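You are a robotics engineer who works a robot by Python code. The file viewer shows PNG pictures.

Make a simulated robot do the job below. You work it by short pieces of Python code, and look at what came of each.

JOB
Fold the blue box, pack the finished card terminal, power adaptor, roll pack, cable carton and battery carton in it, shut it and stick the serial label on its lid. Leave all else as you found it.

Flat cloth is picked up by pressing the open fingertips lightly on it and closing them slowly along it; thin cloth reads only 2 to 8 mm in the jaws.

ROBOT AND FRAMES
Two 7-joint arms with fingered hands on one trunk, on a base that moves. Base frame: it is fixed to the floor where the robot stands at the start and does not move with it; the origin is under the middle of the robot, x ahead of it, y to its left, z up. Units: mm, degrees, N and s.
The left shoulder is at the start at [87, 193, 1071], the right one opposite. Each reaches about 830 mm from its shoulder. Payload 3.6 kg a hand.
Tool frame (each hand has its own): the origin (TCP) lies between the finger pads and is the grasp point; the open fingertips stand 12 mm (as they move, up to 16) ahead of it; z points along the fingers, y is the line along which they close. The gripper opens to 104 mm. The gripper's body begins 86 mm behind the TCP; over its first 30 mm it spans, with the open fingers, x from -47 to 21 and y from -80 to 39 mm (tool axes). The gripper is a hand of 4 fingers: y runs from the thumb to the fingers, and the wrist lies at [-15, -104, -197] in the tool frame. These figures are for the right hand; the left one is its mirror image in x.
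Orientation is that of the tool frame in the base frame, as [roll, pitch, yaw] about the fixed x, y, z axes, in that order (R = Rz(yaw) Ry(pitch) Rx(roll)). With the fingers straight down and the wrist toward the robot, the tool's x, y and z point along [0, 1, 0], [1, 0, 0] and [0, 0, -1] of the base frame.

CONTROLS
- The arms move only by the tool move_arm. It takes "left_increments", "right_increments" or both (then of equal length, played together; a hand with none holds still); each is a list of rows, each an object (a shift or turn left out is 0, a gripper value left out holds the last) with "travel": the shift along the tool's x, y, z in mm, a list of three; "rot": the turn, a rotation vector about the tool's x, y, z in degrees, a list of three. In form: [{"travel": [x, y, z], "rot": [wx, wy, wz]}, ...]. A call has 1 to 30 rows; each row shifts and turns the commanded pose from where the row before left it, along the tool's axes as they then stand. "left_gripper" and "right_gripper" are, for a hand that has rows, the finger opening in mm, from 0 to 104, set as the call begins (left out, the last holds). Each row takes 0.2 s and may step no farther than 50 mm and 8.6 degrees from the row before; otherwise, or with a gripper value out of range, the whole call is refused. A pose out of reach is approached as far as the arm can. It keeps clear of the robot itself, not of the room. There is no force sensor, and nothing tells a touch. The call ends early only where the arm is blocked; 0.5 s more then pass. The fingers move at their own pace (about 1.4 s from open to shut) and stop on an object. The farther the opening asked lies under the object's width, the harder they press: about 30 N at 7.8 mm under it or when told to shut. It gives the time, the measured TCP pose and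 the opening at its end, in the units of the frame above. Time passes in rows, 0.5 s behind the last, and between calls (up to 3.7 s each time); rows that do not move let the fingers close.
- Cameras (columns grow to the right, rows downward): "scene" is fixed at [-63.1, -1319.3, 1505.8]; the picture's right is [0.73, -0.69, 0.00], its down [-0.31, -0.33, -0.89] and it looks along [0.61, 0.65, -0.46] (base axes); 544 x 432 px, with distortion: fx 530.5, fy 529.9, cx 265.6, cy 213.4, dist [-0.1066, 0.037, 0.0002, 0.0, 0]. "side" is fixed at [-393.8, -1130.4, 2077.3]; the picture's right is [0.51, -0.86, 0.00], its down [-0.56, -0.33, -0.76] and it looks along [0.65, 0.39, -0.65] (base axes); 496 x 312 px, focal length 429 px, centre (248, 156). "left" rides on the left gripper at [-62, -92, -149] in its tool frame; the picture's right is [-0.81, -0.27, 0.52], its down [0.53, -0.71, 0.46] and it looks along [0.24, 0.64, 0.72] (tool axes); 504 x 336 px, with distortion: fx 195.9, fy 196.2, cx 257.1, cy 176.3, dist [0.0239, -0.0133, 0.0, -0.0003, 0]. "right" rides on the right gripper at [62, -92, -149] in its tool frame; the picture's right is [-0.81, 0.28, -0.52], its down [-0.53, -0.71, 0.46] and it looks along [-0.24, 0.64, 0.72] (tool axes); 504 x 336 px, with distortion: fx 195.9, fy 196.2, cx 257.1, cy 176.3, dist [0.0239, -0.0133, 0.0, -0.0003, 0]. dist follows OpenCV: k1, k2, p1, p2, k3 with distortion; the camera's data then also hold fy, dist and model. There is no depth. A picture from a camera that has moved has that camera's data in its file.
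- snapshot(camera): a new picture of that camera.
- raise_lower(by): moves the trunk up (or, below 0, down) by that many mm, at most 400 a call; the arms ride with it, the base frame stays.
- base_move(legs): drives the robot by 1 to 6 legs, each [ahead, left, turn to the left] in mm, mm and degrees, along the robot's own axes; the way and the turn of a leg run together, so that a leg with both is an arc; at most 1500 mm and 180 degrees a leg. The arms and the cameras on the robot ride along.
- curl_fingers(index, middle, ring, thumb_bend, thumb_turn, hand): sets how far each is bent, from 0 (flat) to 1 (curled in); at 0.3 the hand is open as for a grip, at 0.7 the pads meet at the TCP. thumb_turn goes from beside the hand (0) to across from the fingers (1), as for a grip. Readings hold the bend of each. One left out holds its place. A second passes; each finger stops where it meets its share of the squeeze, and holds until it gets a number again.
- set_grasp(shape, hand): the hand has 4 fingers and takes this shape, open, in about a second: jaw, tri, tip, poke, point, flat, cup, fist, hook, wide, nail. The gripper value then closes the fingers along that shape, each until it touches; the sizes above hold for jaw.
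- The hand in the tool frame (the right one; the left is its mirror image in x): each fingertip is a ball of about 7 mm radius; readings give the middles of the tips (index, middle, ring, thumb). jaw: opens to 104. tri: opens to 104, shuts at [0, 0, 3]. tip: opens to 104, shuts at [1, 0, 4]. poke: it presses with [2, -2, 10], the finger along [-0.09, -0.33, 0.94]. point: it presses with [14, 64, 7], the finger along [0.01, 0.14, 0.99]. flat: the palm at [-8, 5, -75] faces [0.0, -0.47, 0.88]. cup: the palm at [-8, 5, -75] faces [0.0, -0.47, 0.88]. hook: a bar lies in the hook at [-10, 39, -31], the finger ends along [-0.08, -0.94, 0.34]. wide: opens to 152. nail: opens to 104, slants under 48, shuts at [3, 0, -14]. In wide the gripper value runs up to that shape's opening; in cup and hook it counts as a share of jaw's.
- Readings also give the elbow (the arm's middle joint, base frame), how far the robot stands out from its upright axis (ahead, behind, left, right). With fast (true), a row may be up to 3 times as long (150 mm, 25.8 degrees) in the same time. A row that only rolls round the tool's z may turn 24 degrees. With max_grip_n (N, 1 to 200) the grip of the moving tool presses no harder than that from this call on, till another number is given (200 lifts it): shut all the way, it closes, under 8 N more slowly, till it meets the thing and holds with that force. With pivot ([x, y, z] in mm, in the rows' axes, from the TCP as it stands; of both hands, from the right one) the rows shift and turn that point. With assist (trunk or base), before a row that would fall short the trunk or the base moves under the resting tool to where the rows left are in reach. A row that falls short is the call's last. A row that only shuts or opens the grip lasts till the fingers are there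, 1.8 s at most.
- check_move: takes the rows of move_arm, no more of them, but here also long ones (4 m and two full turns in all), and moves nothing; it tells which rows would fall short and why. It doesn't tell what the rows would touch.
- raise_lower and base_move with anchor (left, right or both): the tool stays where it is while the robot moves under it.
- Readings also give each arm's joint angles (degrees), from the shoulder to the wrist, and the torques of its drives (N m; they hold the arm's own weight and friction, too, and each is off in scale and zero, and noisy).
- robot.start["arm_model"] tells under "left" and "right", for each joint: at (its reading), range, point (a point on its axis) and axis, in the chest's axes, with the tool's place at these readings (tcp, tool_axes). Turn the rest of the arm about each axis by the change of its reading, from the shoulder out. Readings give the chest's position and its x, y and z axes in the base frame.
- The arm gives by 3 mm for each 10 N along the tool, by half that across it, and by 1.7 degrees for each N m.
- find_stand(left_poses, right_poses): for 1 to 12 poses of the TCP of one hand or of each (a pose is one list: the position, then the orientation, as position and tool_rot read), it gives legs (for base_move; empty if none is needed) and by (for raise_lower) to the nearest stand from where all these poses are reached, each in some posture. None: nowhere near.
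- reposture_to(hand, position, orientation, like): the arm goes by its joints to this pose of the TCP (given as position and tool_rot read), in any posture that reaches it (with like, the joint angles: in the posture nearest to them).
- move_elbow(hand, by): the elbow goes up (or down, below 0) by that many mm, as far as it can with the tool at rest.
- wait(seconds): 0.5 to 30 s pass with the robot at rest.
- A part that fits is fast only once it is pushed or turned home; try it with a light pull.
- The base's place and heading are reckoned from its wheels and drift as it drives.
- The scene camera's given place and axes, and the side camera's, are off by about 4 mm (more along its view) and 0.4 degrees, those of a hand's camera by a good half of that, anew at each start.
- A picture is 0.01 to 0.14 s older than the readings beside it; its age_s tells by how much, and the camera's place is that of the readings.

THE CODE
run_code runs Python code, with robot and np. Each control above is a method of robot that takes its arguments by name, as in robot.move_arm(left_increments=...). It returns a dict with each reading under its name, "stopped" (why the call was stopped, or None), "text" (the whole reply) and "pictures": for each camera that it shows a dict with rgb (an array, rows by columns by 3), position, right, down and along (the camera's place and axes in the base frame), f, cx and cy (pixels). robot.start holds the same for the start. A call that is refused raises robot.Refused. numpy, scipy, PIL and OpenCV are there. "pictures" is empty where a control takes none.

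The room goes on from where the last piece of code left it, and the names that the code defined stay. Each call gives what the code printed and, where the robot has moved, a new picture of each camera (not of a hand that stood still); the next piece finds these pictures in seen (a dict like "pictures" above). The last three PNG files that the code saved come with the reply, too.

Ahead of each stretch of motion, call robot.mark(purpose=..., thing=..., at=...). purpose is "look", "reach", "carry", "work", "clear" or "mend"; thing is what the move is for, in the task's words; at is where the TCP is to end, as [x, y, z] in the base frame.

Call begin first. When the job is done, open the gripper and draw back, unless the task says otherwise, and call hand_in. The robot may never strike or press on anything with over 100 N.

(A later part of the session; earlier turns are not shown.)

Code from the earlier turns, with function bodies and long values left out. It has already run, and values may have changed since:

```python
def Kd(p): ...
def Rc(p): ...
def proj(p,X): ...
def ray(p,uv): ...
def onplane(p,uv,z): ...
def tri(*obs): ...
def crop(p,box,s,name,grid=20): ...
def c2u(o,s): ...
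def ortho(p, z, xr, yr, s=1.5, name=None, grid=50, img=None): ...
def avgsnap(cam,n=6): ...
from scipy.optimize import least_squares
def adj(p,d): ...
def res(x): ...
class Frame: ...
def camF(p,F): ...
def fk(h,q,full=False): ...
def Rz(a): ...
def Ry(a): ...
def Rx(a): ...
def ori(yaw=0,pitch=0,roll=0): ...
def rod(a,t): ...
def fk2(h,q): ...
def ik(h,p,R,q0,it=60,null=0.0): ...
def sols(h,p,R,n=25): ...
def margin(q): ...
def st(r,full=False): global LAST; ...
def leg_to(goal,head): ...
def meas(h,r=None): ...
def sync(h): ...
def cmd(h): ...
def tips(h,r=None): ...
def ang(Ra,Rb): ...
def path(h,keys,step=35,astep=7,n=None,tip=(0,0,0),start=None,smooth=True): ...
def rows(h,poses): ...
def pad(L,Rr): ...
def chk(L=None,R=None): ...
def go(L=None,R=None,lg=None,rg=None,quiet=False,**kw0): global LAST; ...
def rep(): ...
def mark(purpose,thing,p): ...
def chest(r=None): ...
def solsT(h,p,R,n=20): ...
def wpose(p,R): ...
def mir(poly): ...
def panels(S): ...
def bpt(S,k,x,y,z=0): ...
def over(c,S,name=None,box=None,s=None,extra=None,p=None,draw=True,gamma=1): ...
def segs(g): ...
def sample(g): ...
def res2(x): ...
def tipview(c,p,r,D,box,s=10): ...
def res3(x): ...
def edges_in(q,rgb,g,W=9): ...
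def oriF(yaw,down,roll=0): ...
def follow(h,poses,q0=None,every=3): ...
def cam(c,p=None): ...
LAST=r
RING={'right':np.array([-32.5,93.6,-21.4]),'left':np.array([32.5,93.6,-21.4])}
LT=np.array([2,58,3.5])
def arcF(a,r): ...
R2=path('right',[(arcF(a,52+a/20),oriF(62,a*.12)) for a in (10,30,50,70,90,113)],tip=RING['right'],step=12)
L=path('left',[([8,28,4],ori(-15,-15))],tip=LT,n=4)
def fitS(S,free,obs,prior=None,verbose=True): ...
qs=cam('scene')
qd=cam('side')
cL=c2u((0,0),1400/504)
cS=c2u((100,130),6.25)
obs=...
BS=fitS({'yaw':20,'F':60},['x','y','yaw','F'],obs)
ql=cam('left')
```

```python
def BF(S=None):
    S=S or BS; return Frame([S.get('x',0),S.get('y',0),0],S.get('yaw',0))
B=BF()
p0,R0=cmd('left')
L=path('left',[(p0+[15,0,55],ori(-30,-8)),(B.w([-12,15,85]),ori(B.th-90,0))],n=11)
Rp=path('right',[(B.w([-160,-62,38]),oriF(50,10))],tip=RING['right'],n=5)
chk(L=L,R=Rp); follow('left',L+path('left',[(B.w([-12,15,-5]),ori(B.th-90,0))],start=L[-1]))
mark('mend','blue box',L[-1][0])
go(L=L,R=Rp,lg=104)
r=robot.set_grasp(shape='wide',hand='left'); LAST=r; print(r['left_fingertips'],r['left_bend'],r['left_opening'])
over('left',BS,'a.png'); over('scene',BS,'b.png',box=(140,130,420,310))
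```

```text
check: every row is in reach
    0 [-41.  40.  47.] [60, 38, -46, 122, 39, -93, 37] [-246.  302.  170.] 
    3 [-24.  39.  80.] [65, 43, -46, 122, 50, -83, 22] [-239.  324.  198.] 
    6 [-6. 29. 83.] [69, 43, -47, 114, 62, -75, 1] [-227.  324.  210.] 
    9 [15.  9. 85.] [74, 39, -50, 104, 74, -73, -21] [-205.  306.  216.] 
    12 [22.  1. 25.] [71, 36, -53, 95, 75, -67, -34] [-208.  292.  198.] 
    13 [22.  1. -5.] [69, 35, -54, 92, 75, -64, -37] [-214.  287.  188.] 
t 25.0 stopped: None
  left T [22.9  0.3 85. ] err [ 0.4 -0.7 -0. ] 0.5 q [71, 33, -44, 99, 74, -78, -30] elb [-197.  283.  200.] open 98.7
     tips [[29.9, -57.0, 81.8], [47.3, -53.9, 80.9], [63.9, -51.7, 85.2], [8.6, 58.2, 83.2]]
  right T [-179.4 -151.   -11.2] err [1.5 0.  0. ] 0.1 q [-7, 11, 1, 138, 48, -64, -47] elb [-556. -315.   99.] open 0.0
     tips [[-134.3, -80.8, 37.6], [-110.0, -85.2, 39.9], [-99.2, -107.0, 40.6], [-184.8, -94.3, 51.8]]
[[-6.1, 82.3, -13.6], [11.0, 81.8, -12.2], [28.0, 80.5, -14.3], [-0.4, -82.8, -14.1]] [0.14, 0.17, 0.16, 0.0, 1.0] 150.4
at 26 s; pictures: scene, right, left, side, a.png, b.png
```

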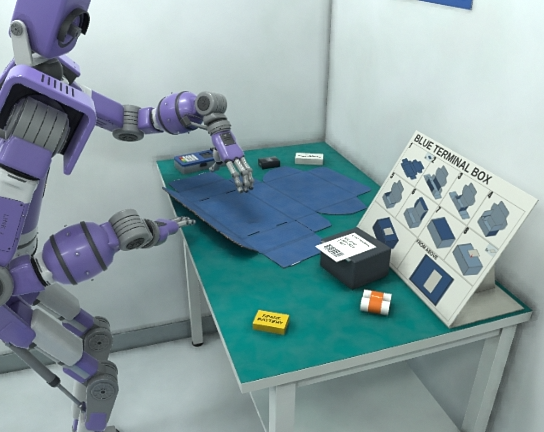

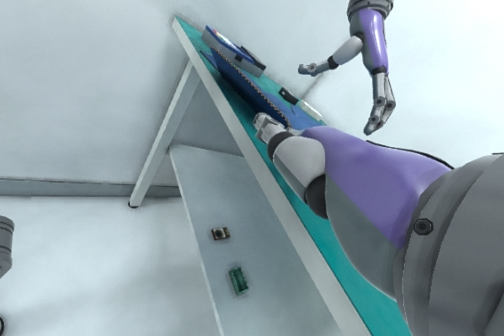

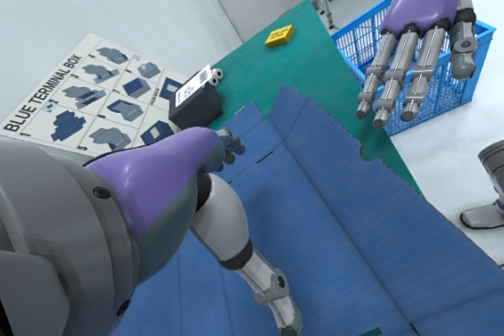

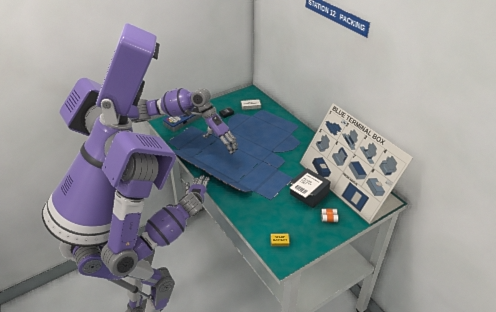

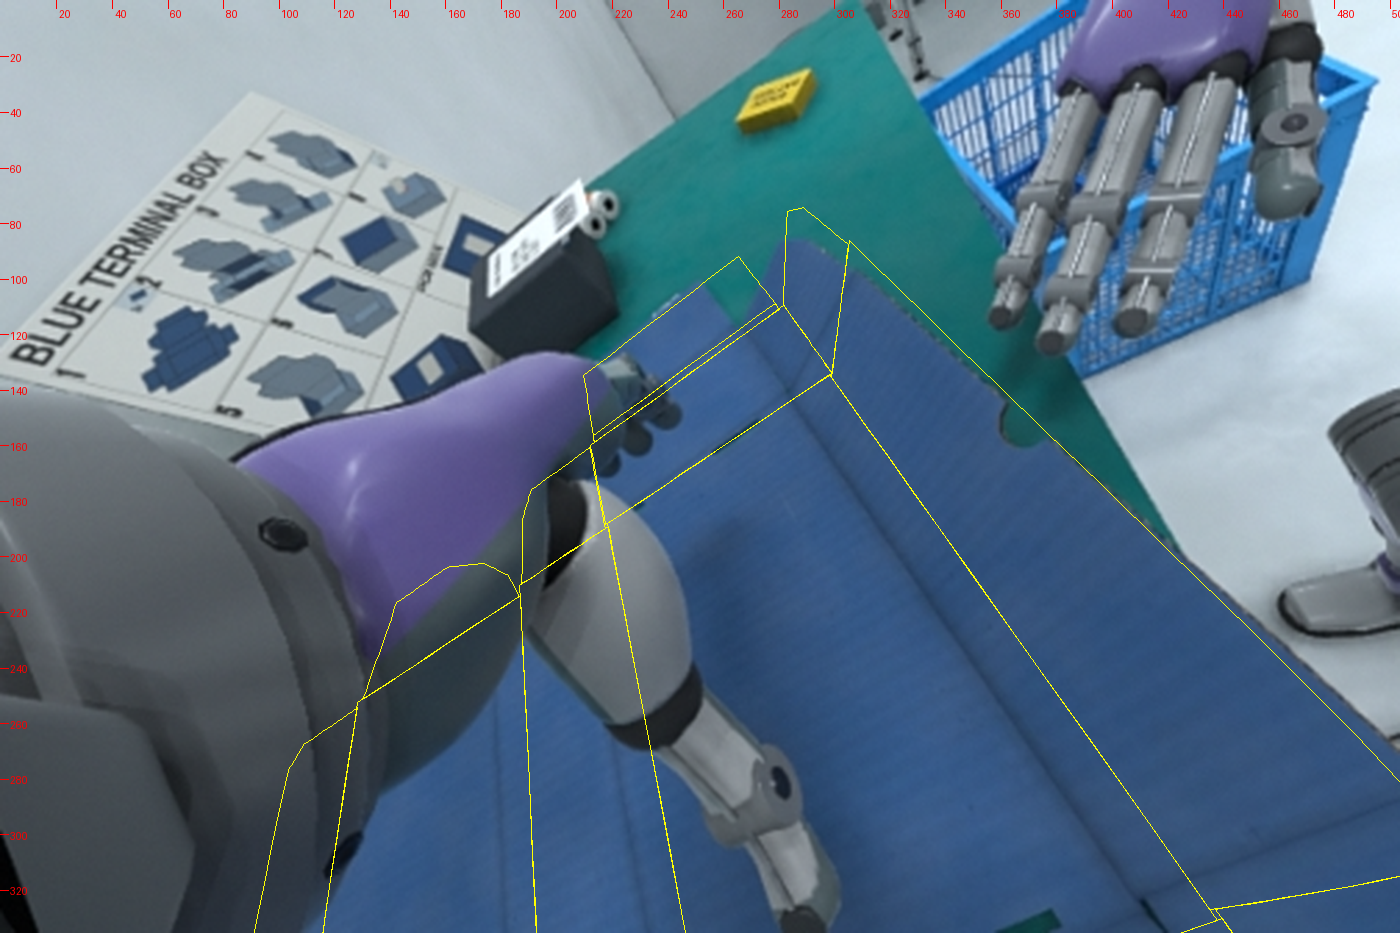

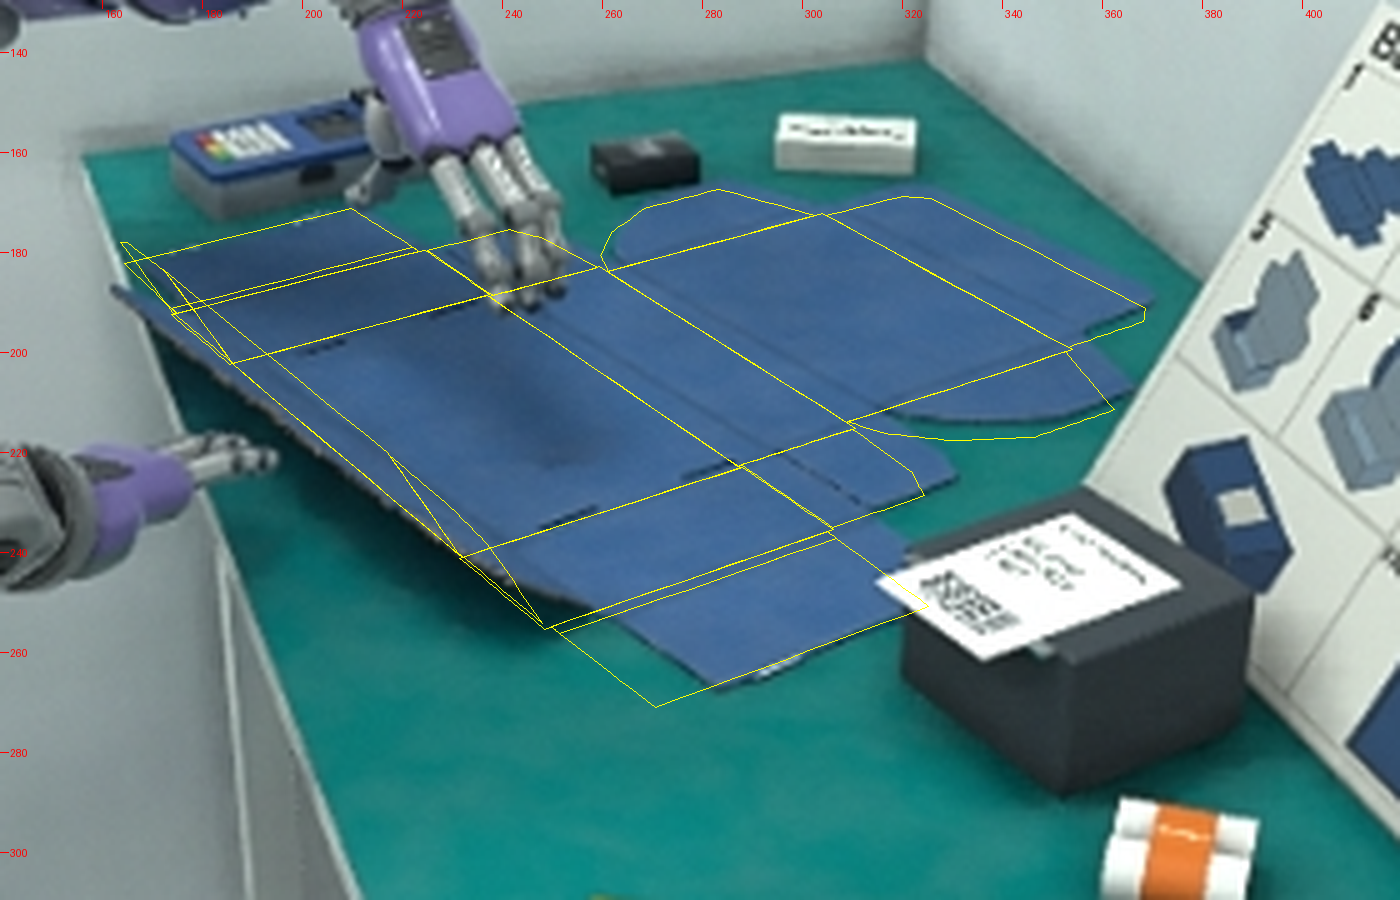

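```python
ql=cam('left'); qs=cam('scene'); cS=c2u((140,130),5)
obs=[(qs,'IR',(-81,-300.4),cS(717,690)),(qs,'base',(45.8,-126.8),cS(710,468)),(qs,'base',(-45.8,-126.8),cS(568,517)),(qs,'base',(-45.8,126.8),cS(325,348)),(qs,'eBR',(89,-212),cS(862,504)),
(ql,'base',(-45.8,-126.8),cL(735,441)),(ql,'base',((-86.5,-100),(-86.5,100)),cL(1000,680)),(ql,'F',((-167,-100),(-167,100)),cL(900,310)),(ql,'F',((-167,-100),(-167,100)),cL(1300,665)),(qs,'eFL',(-150,212),cS(112,287))]
BS=fitS(BS,['x','y','yaw','F'],obs)
over('left',BS,'a.png'); ortho(cam('side'),0,(-200,550),(-750,520),1.2,'c.png',grid=50)
```

```text
{'yaw': 16.5, 'F': 38.2, 'x': 56.8, 'y': -5.7} res [0.7, -0.4, -0.4, 0.1, 0.1, 0.2, -0.7, -0.3, 2.1, 0.8, 1.8, 0.0, -2.4, 0.2, 0.7, 0.1, -2.3]
at 26 s; pictures: a.png, c.png
```

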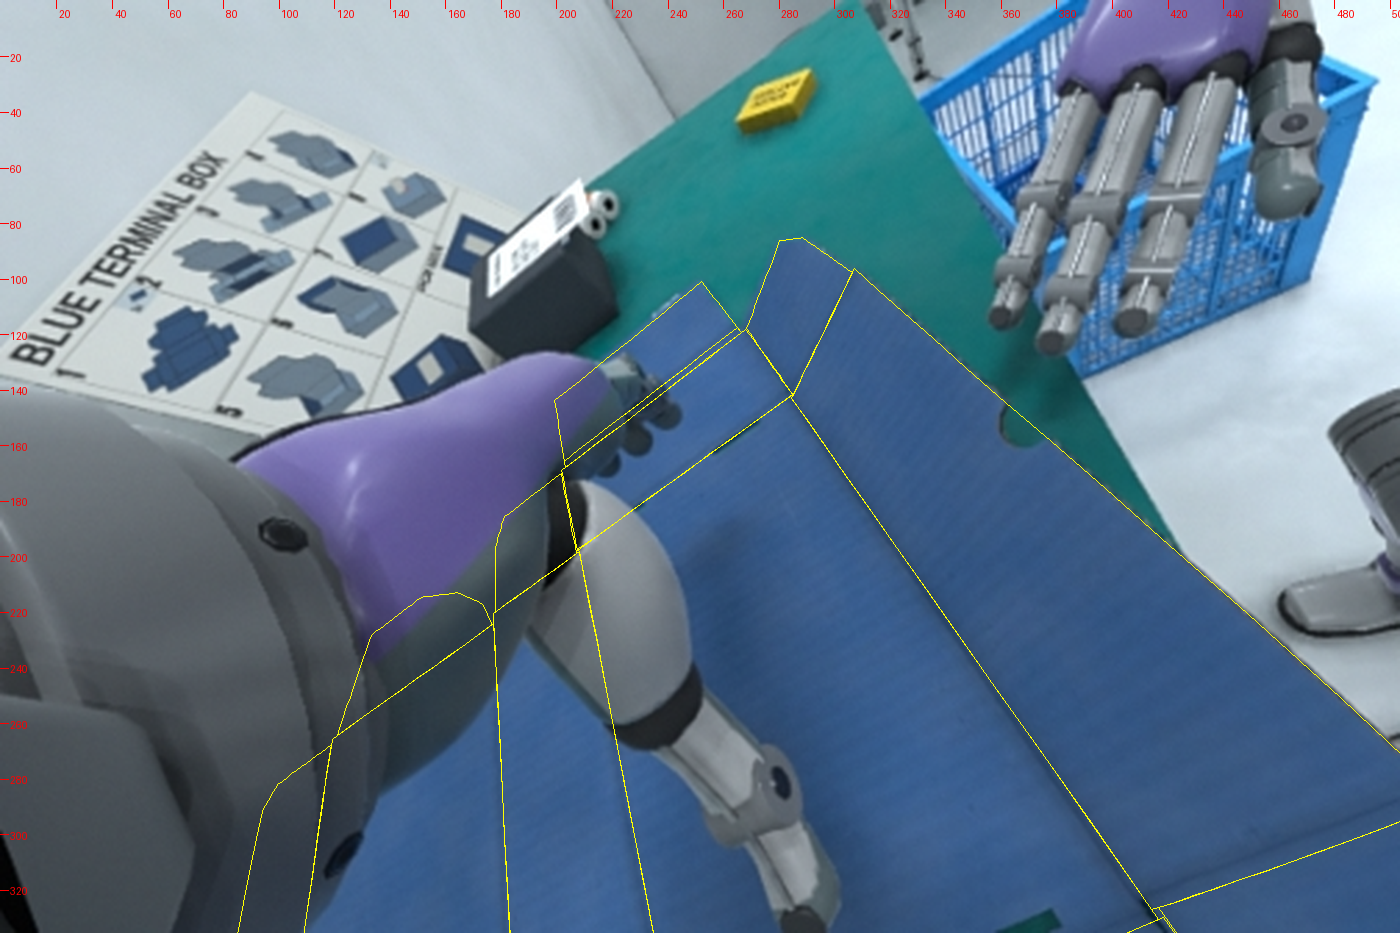

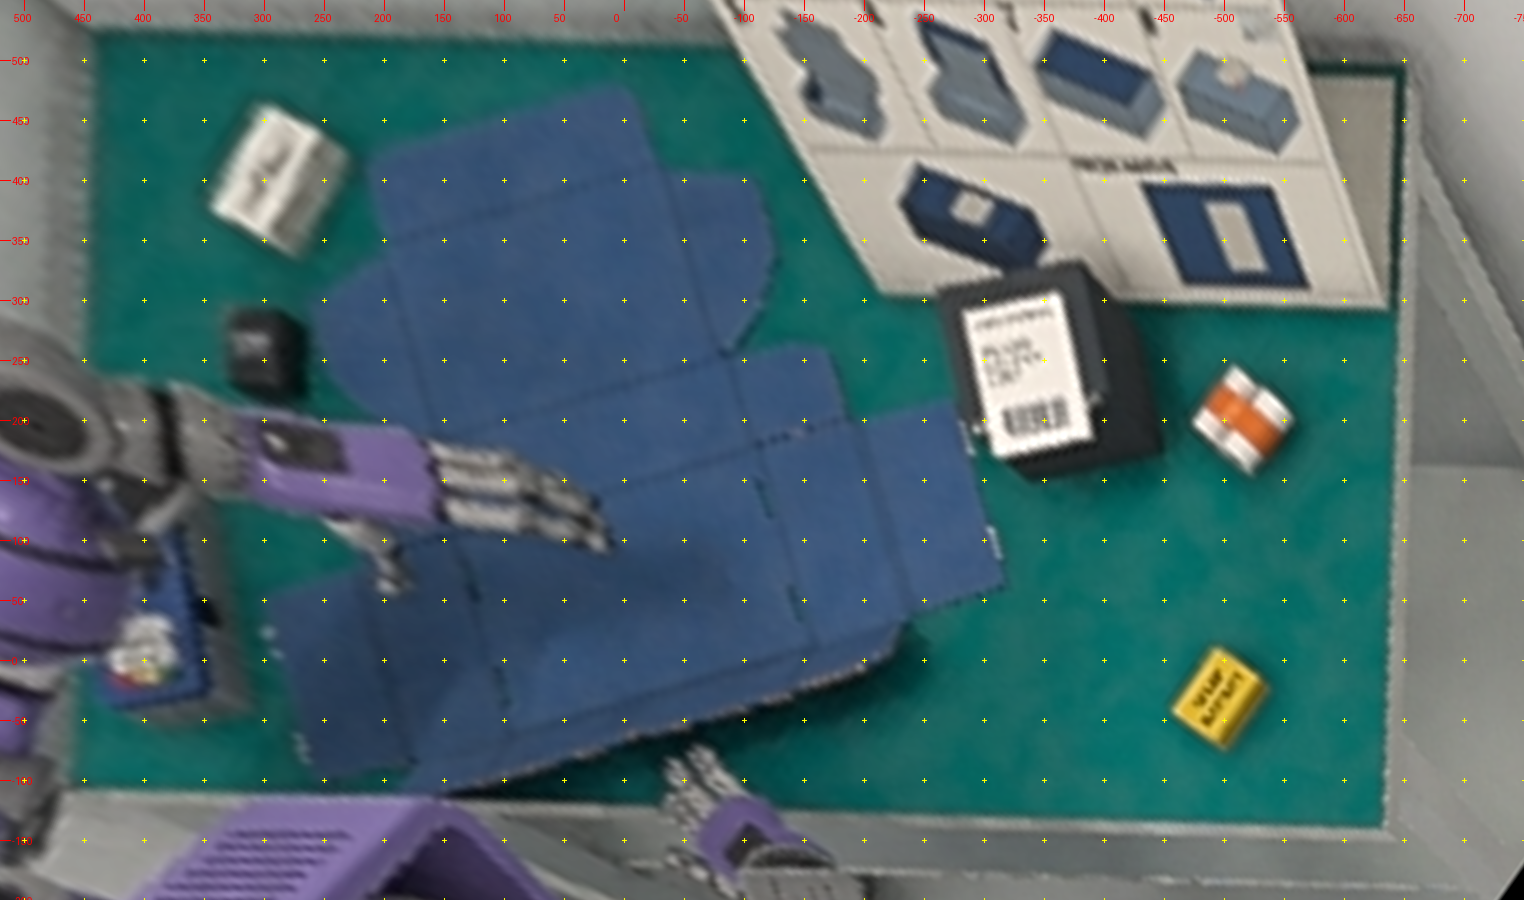

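```python
B=BF()
L=path('left',[(B.w([0,15,15]),ori(B.th-90,0)),(B.w([0,15,-15]),ori(B.th-90,0))],step=14)
def arcF(a,r,y=-50): a=np.radians(a); return B.w([-87.5-r*np.cos(a)-9.5*np.sin(a),y,r*np.sin(a)-9.5*np.cos(a)])
Rp=path('right',[(B.w([-165,-50,24]),oriF(B.th+30,10)),(arcF(33,58),oriF(B.th+30,10))],tip=RING['right'],n=len(L))
chk(L=L,R=Rp)
mark('reach','blue box',L[-1][0])
go(L=L,R=Rp); print(LAST['left_fingertips'],LAST['left_bend'],LAST['left_joint torques'])
over('left',BS,'a.png')
```

```text
check: every row is in reach
t 28.2 stopped: None
  left T [52.1  6.7 -9.8] err [-0.4 -2.   5.2] 0.6 q [66, 29, -45, 84, 71, -68, -42] elb [-209.  265.  176.] open 152.1
     tips [[69.5, -74.5, 5.4], [86.9, -71.4, 5.7], [103.3, -65.8, 7.9], [28.4, 87.1, 5.6]]
  right T [-146.3 -132.5  -26.5] err [-1.5 -1.3 -0.9] 0.4 q [-1, 13, -6, 132, 41, -58, -39] elb [-524. -319.   89.] open 0.0
     tips [[-98.5, -65.6, 17.4], [-72.6, -71.1, 24.2], [-63.1, -93.2, 25.4], [-147.8, -75.6, 36.5]]
[[-6.2, 82.9, -14.4], [11.3, 84.8, -14.7], [28.7, 84.1, -16.9], [-0.1, -83.7, -16.3]] [0.14, 0.15, 0.12, 0.0, 1.0] [7.97, 1.53, 4.24, 2.93, -0.16, -0.04, -0.23]
at 28 s; pictures: scene, right, left, side, a.png
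```

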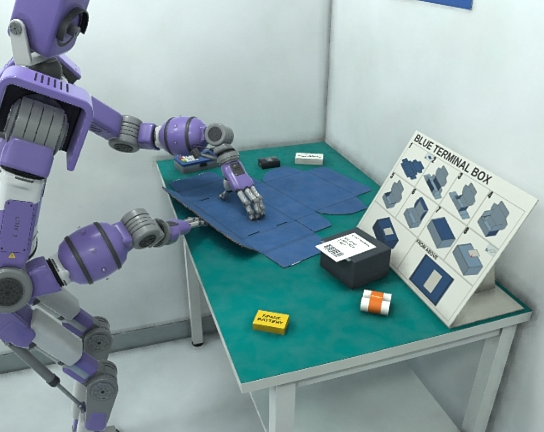

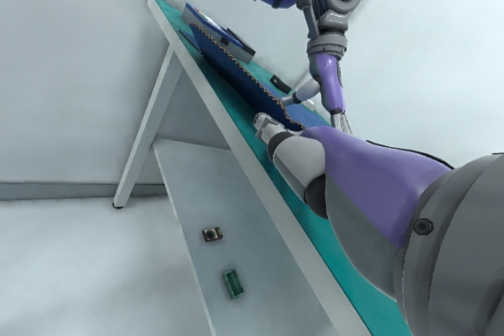

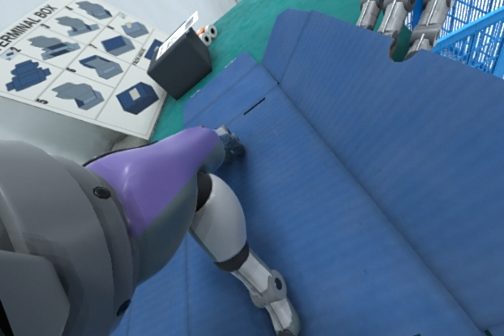

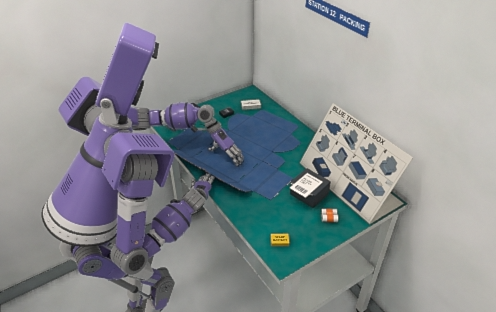

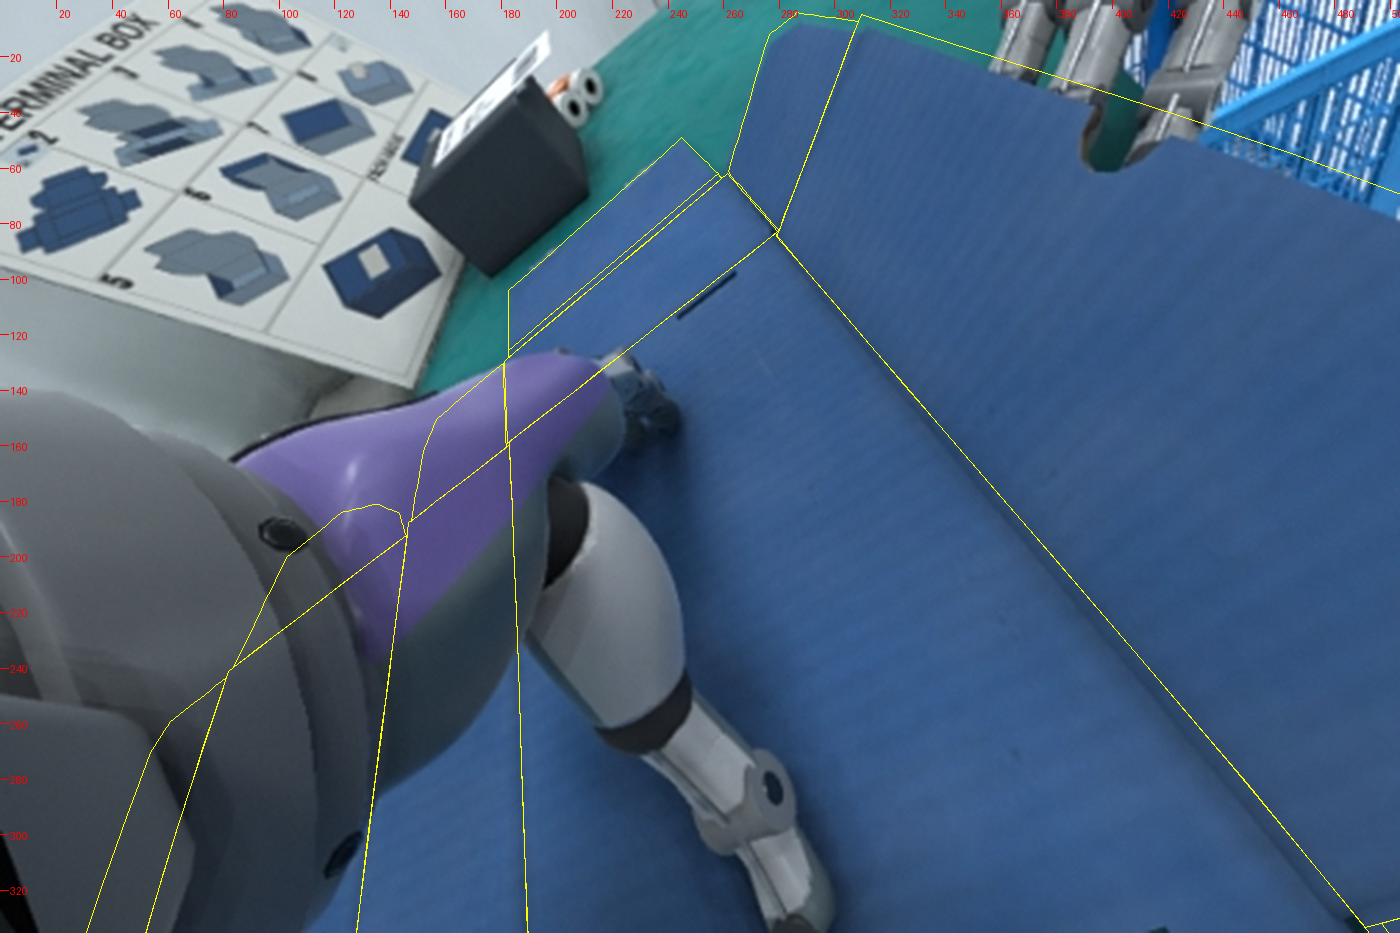

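```python
Rp=path('right',[(arcF(a,58+a/40),oriF(B.th+30,10+(a-33)*.15)) for a in (50,70,90,105,119)],tip=RING['right'],step=8)
L=path('left',[(B.w([0,15,-17]),ori(B.th-90,0))],n=1)
chk(L=L,R=Rp)
mark('work','blue box',Rp[-1][0])
go(L=L,R=Rp); print(LAST['right_fingertips'],LAST['right_joint torques'])
over('left',{**BS,'F':118},'a.png'); over('scene',{**BS,'F':118},'b.png',box=(140,130,420,310))
```

```text
check: every row is in reach
t 31.3 stopped: None
  left T [51.7  6.8 -8.3] err [-0.8 -1.9  8.7] 1.3 q [66, 29, -45, 84, 71, -67, -42] elb [-214.  264.  168.] open 152.0
     tips [[69.2, -73.2, 6.9], [86.0, -70.8, 6.4], [102.8, -65.5, 10.5], [27.8, 87.4, 6.2]]
  right T [ -80.2 -116.1   30.2] err [-1.2  0.2  1.9] 0.5 q [26, 13, -16, 130, 29, -86, -17] elb [-379. -314.   69.] open 0.0
     tips [[-26.4, -41.8, 59.3], [-0.1, -47.5, 60.0], [11.7, -66.9, 69.2], [-73.4, -50.0, 83.0]]
[[12.2, 93.3, -20.3], [-10.7, 107.3, -19.6], [-32.7, 102.3, -29.3], [40.6, 57.4, -47.7]] [8.66, -0.41, 1.72, 7.07, -0.17, 1.24, 0.07]
at 31 s; pictures: scene, right, side, a.png, b.png
```

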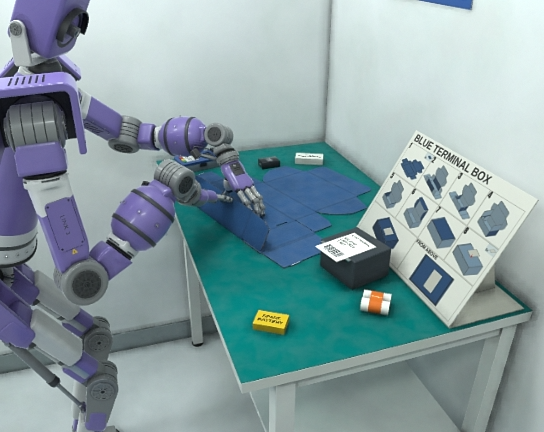

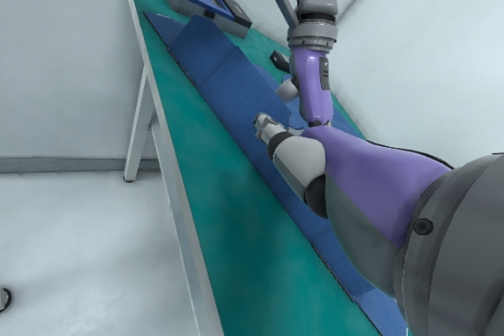

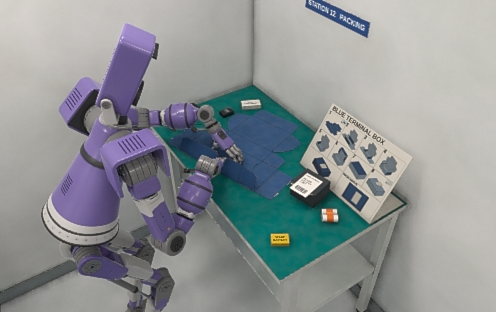

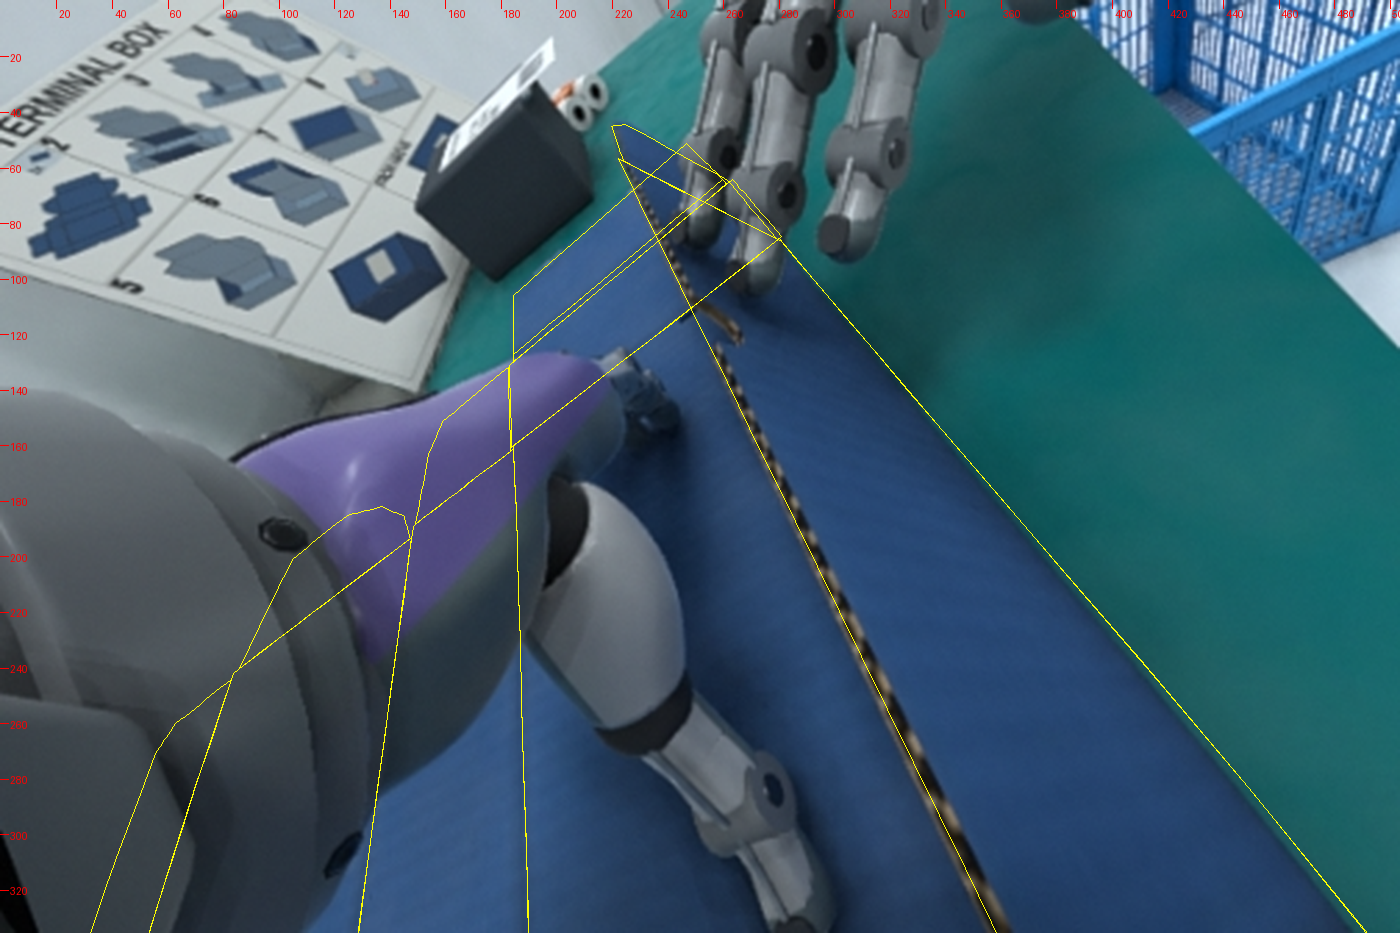

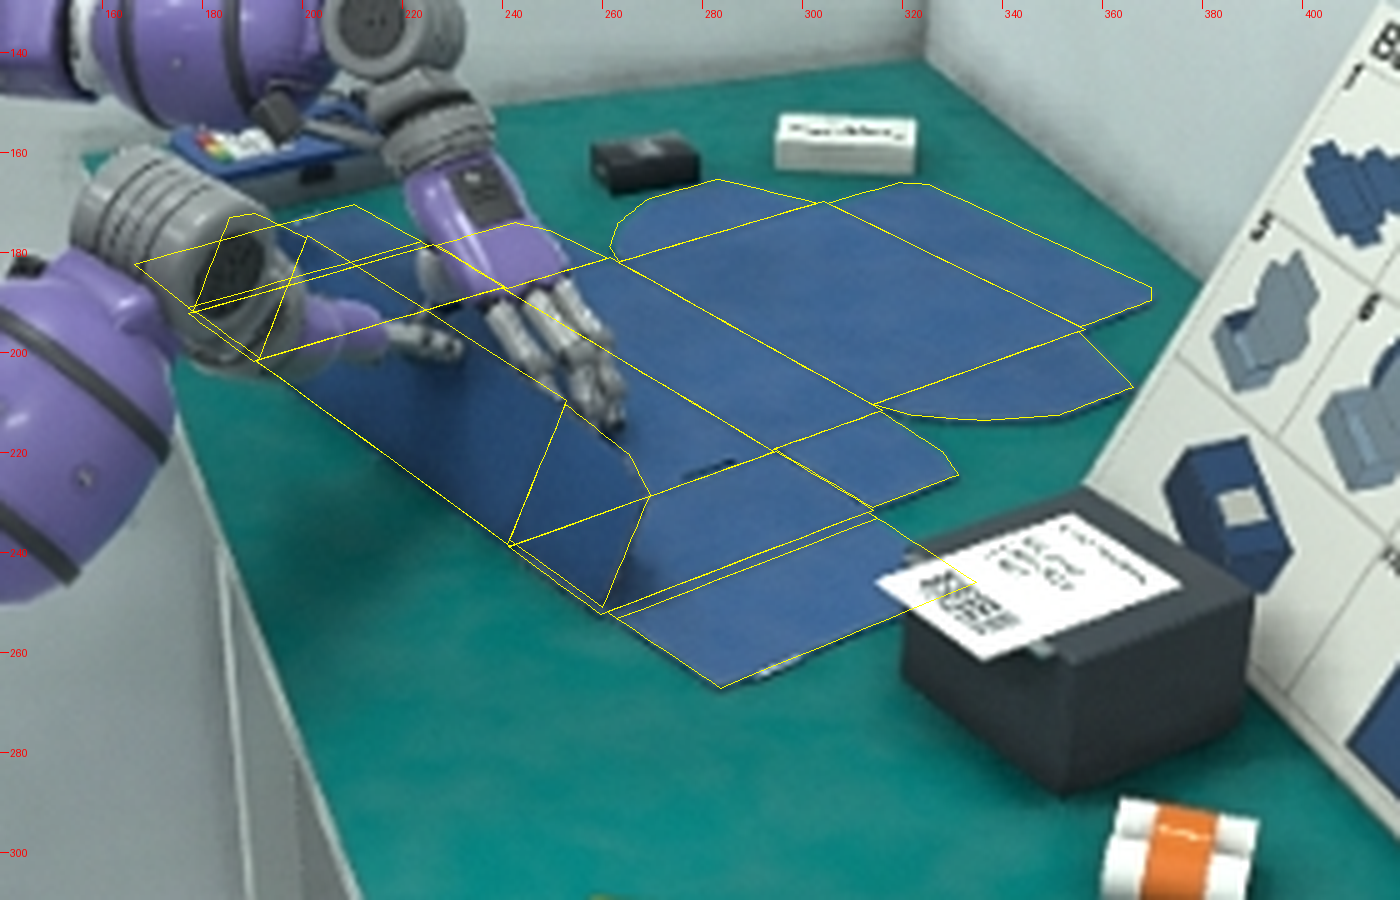

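```python
Rp=path('right',[(B.w([-120,-62,66]),oriF(B.th+32,22))],tip=RING['right'],step=12)
mark('clear','blue box',Rp[-1][0])
go(R=Rp)
ql=cam('left')
def seek(q,S,k,A,Bp,key,angs):
    pass
over('left',{**BS,'F':90},'a.png')
```

```text
t 33.7 stopped: None
  left T [51.9  6.4 -8.3] err [-0.6 -2.2  8.7] 1.3 q [66, 29, -45, 84, 71, -67, -42] elb [-210.  260.  172.] open 152.0
     tips [[69.3, -73.6, 6.9], [85.1, -70.5, 6.6], [102.8, -65.9, 10.5], [28.2, 87.0, 6.2]]
  right T [-124.6 -146.5   33.2] err [ 0.6 -0.8 -1.8] 0.4 q [18, 18, -11, 139, 35, -85, -18] elb [-426. -347.   72.] open 0.0
     tips [[-73.2, -71.1, 62.8], [-47.1, -75.2, 63.6], [-37.4, -97.6, 67.2], [-120.4, -80.3, 86.2]]
at 34 s; pictures: scene, right, side, a.png
```

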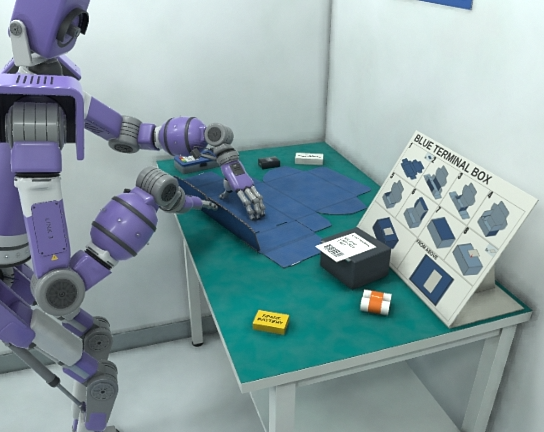

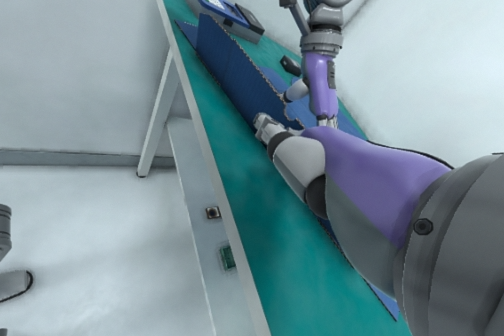

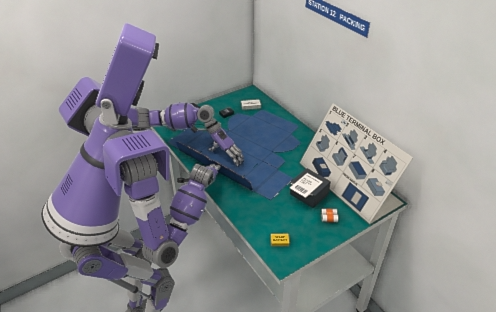

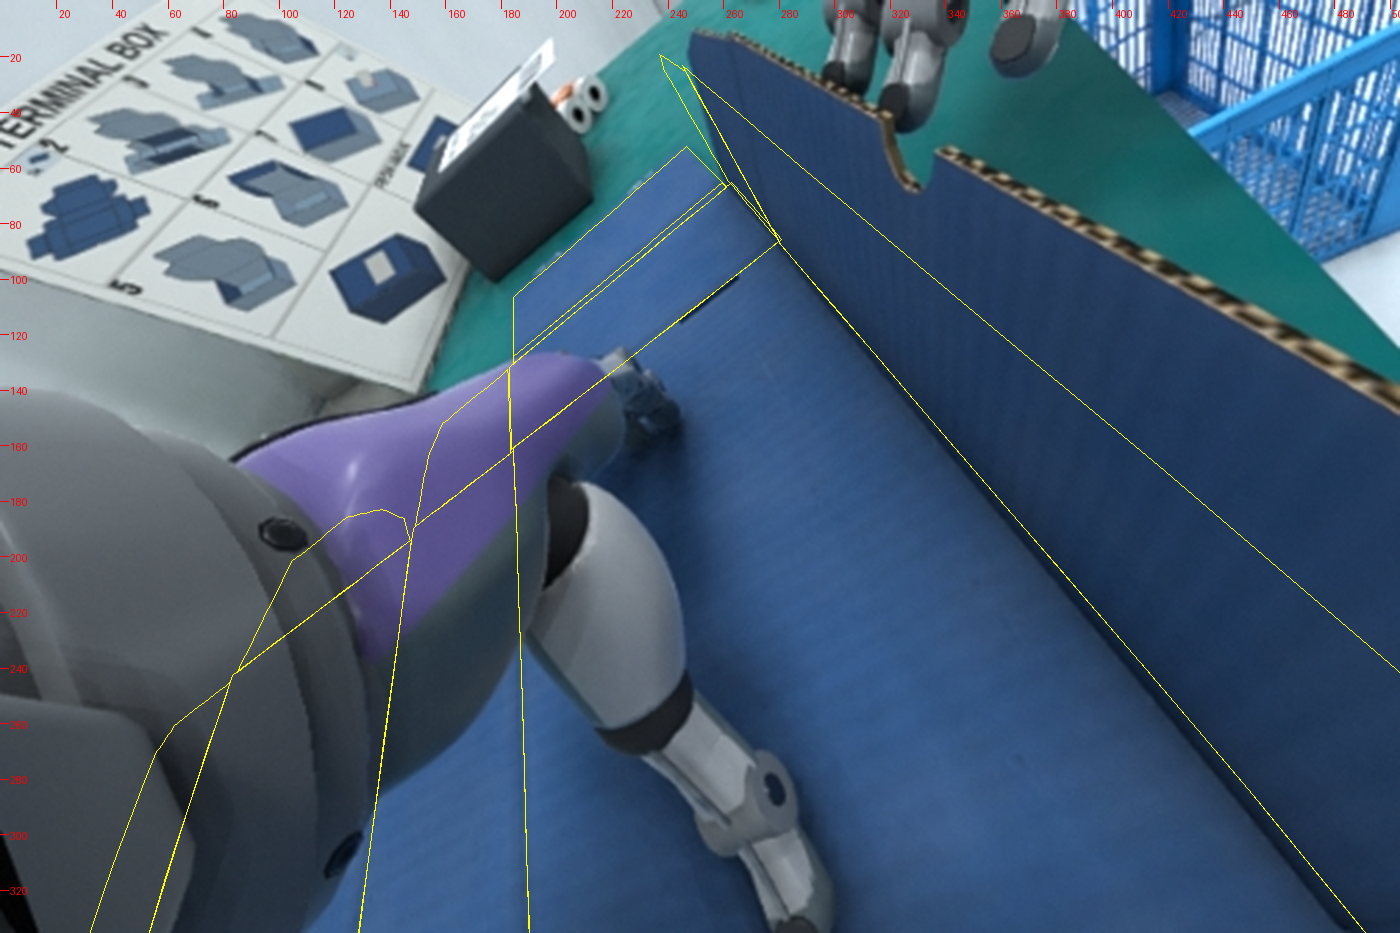

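```python
ql=cam('left')
Q=fitS({**BS,'F':80},['F'],[(ql,'F',((-167,-100),(-167,100)),cL(1000,178)),(ql,'F',((-167,-100),(-167,100)),cL(1350,378)),(ql,'F',((-167,-100),(-167,100)),cL(800,70))])
tb=B.l(tips('right')); print(tb, np.degrees(np.arctan2(tb[:,2],-86.5-tb[:,0]))+np.degrees(np.arcsin(9.5/np.hypot(tb[:,2],-86.5-tb[:,0]))))
over('right',Q,'a.png',box=(160,0,380,170))
```

```text
{'yaw': 16.5, 'F': 76.7, 'x': 56.8, 'y': -5.7} res [-0.7, 0.9, -0.6]
[[-143.2  -25.8   62.8]
 [-119.4  -37.1   63.6]
 [-116.4  -61.4   67.2]
 [-191.1  -21.2   86.2]] [54.4 70.3 73.4 43.5]
at 34 s; pictures: a.png
```

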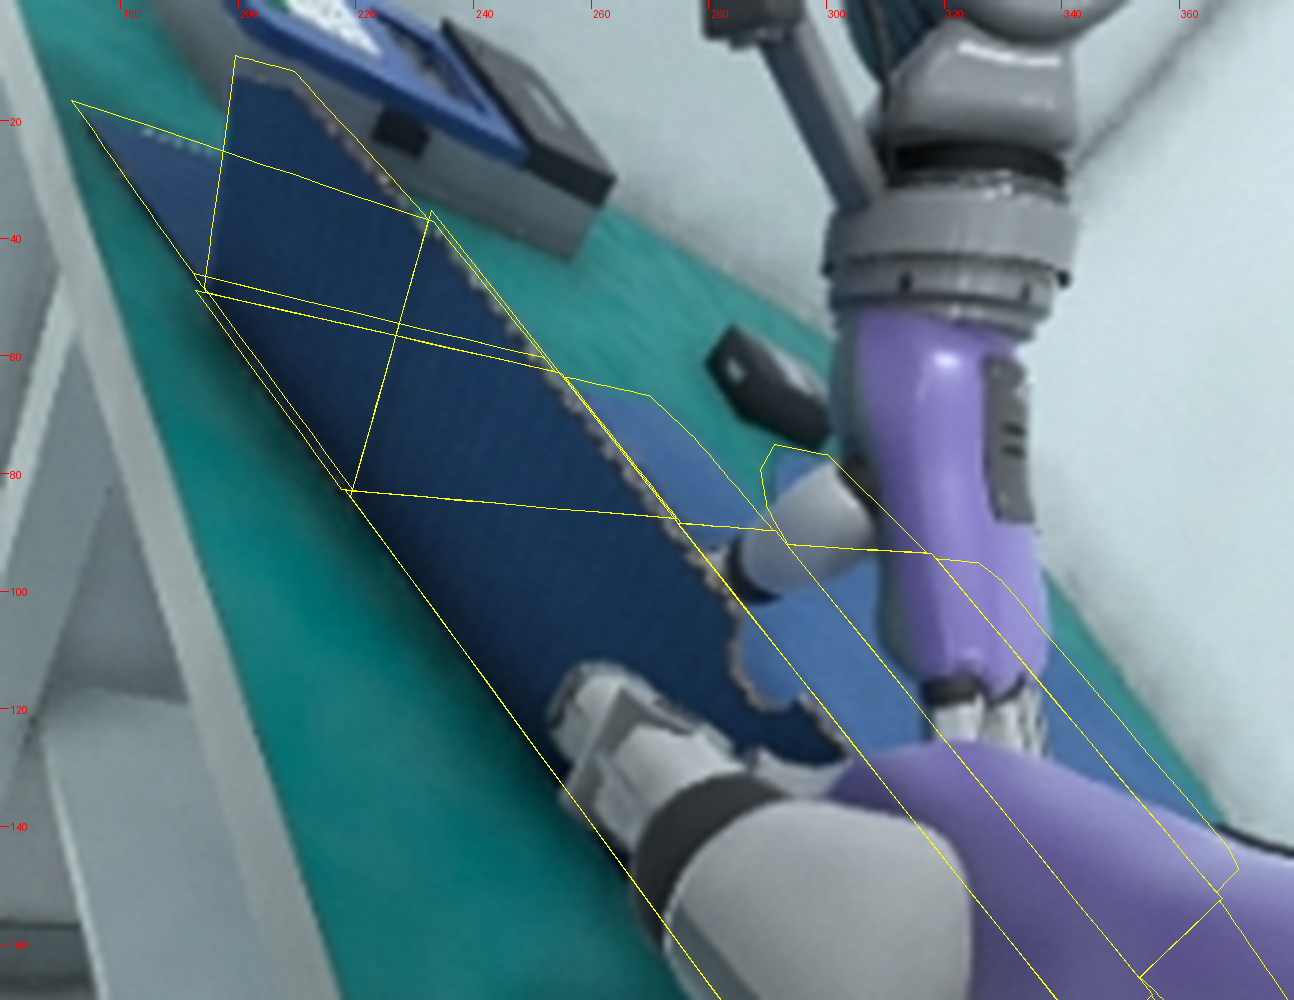

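```python
Rp=path('right',[(arcF(a,r_,-55),oriF(B.th+32,d)) for a,r_,d in ((95,62,24),(115,58,28),(130,56,33),(141,55,37))],tip=RING['right'],step=11)
chk(R=Rp)
mark('work','blue box',Rp[-1][0])
go(R=Rp)
over('left',{**BS,'F':140},'a.png')
```

```text
check: every row is in reach
t 35.7 stopped: None
  left T [51.6  6.2 -8.4] err [-1.  -2.5  8.6] 1.3 q [66, 29, -45, 84, 71, -67, -42] elb [-210.  260.  172.] open 152.1
     tips [[68.9, -73.8, 6.8], [84.5, -70.0, 7.0], [102.5, -66.2, 10.4], [27.8, 86.8, 6.1]]
  right T [ -64.8 -123.6   36.3] err [-0.7 -0.5  0.8] 1.2 q [40, 13, -23, 122, 30, -100, -12] elb [-308. -314.   84.] open 0.0
     tips [[-10.4, -44.8, 43.8], [13.6, -49.6, 40.6], [25.9, -70.0, 47.1], [-53.3, -49.1, 75.6]]
at 36 s; pictures: scene, right, side, a.png
```

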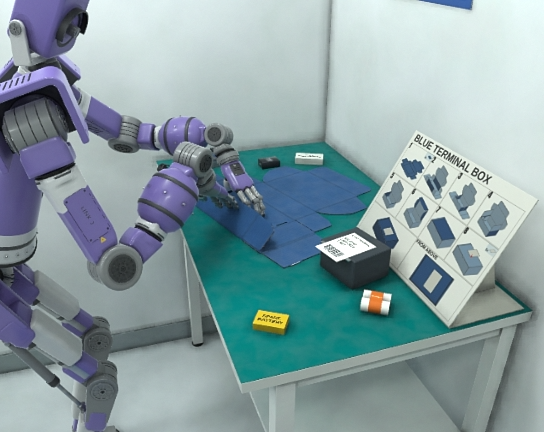

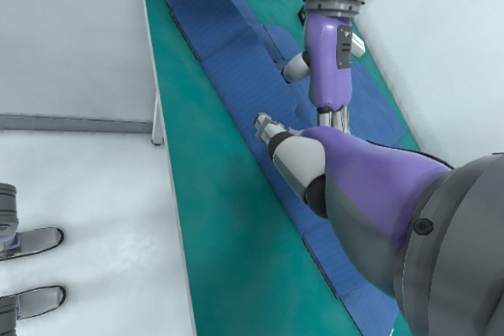

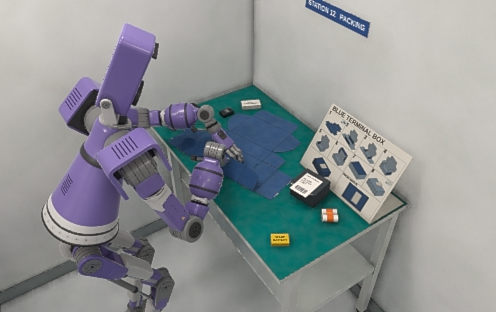

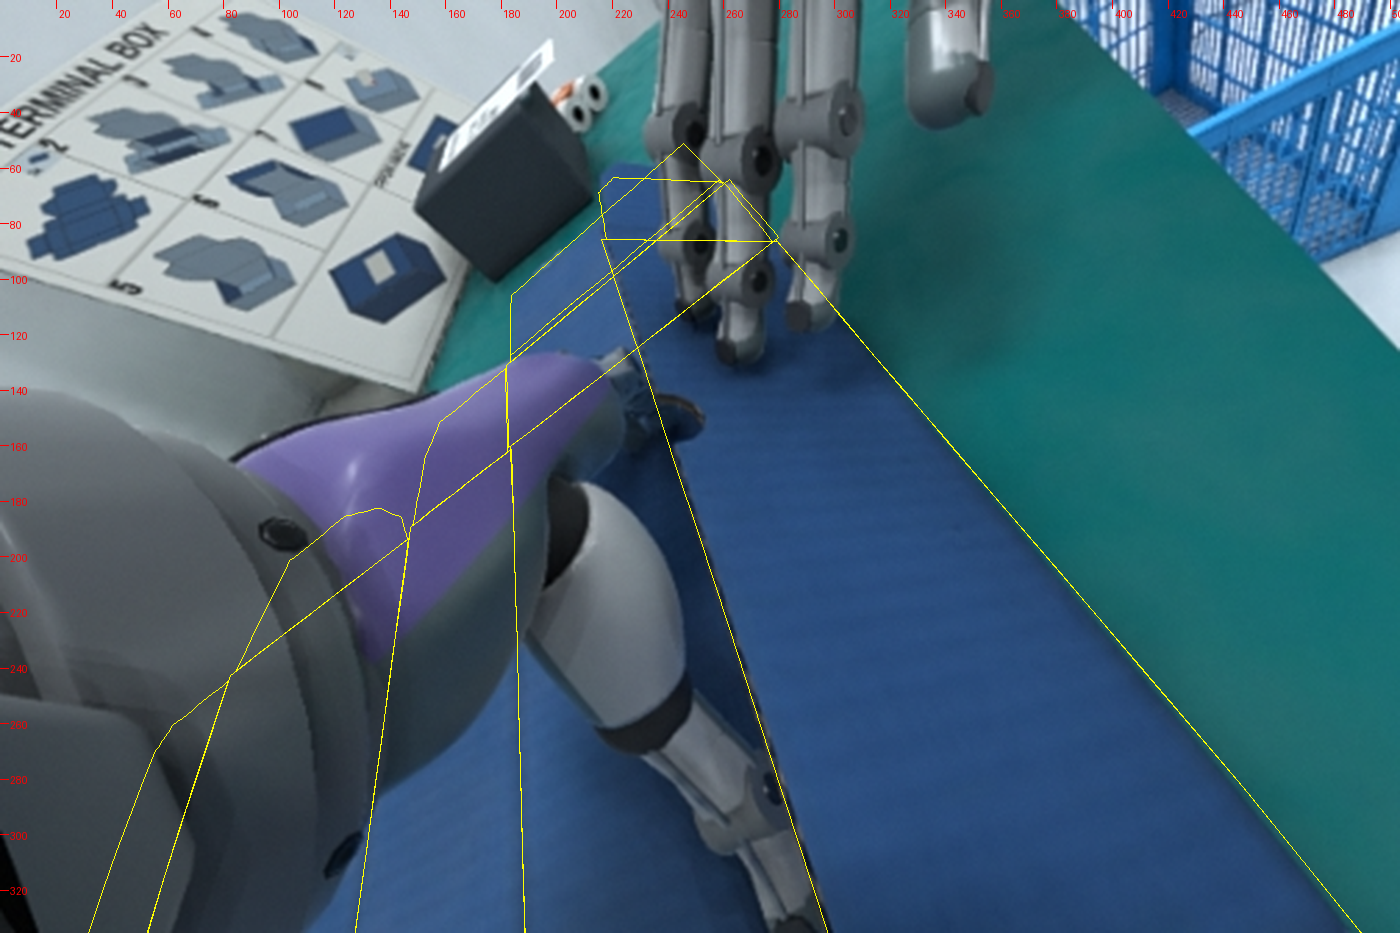

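```python
Rp=path('right',[(arcF(115,62,-57),oriF(B.th+32,30)),(B.w([-118,-75,85]),oriF(B.th+36,24)),(B.w([-100,-150,125]),oriF(62,18)),([80,-300,100],oriF(76,13))],tip=RING['right'],step=28)
chk(R=Rp)
mark('clear','blue box',Rp[-1][0])
go(R=Rp)
over('left',{**BS,'F':90},'a.png'); over('right',{**BS,'F':90},'b.png')
```

```text
check: every row is in reach
t 38.8 stopped: None
  left T [51.8  6.4 -8.3] err [-0.7 -2.3  8.7] 1.2 q [66, 29, -45, 84, 71, -67, -42] elb [-210.  260.  172.] open 152.1
     tips [[69.3, -73.6, 6.9], [85.2, -70.1, 7.2], [102.9, -65.8, 10.5], [27.9, 87.0, 6.2]]
  right T [  29.  -376.    54.3] err [ 1.1 -1.5 -0.8] 0.2 q [55, 37, 2, 70, 84, -99, -79] elb [-264. -447.  173.] open 0.0
     tips [[38.9, -290.3, 98.7], [63.3, -283.6, 100.1], [81.3, -297.7, 103.7], [-0.1, -324.3, 115.0]]
at 39 s; pictures: scene, right, side, a.png, b.png
```

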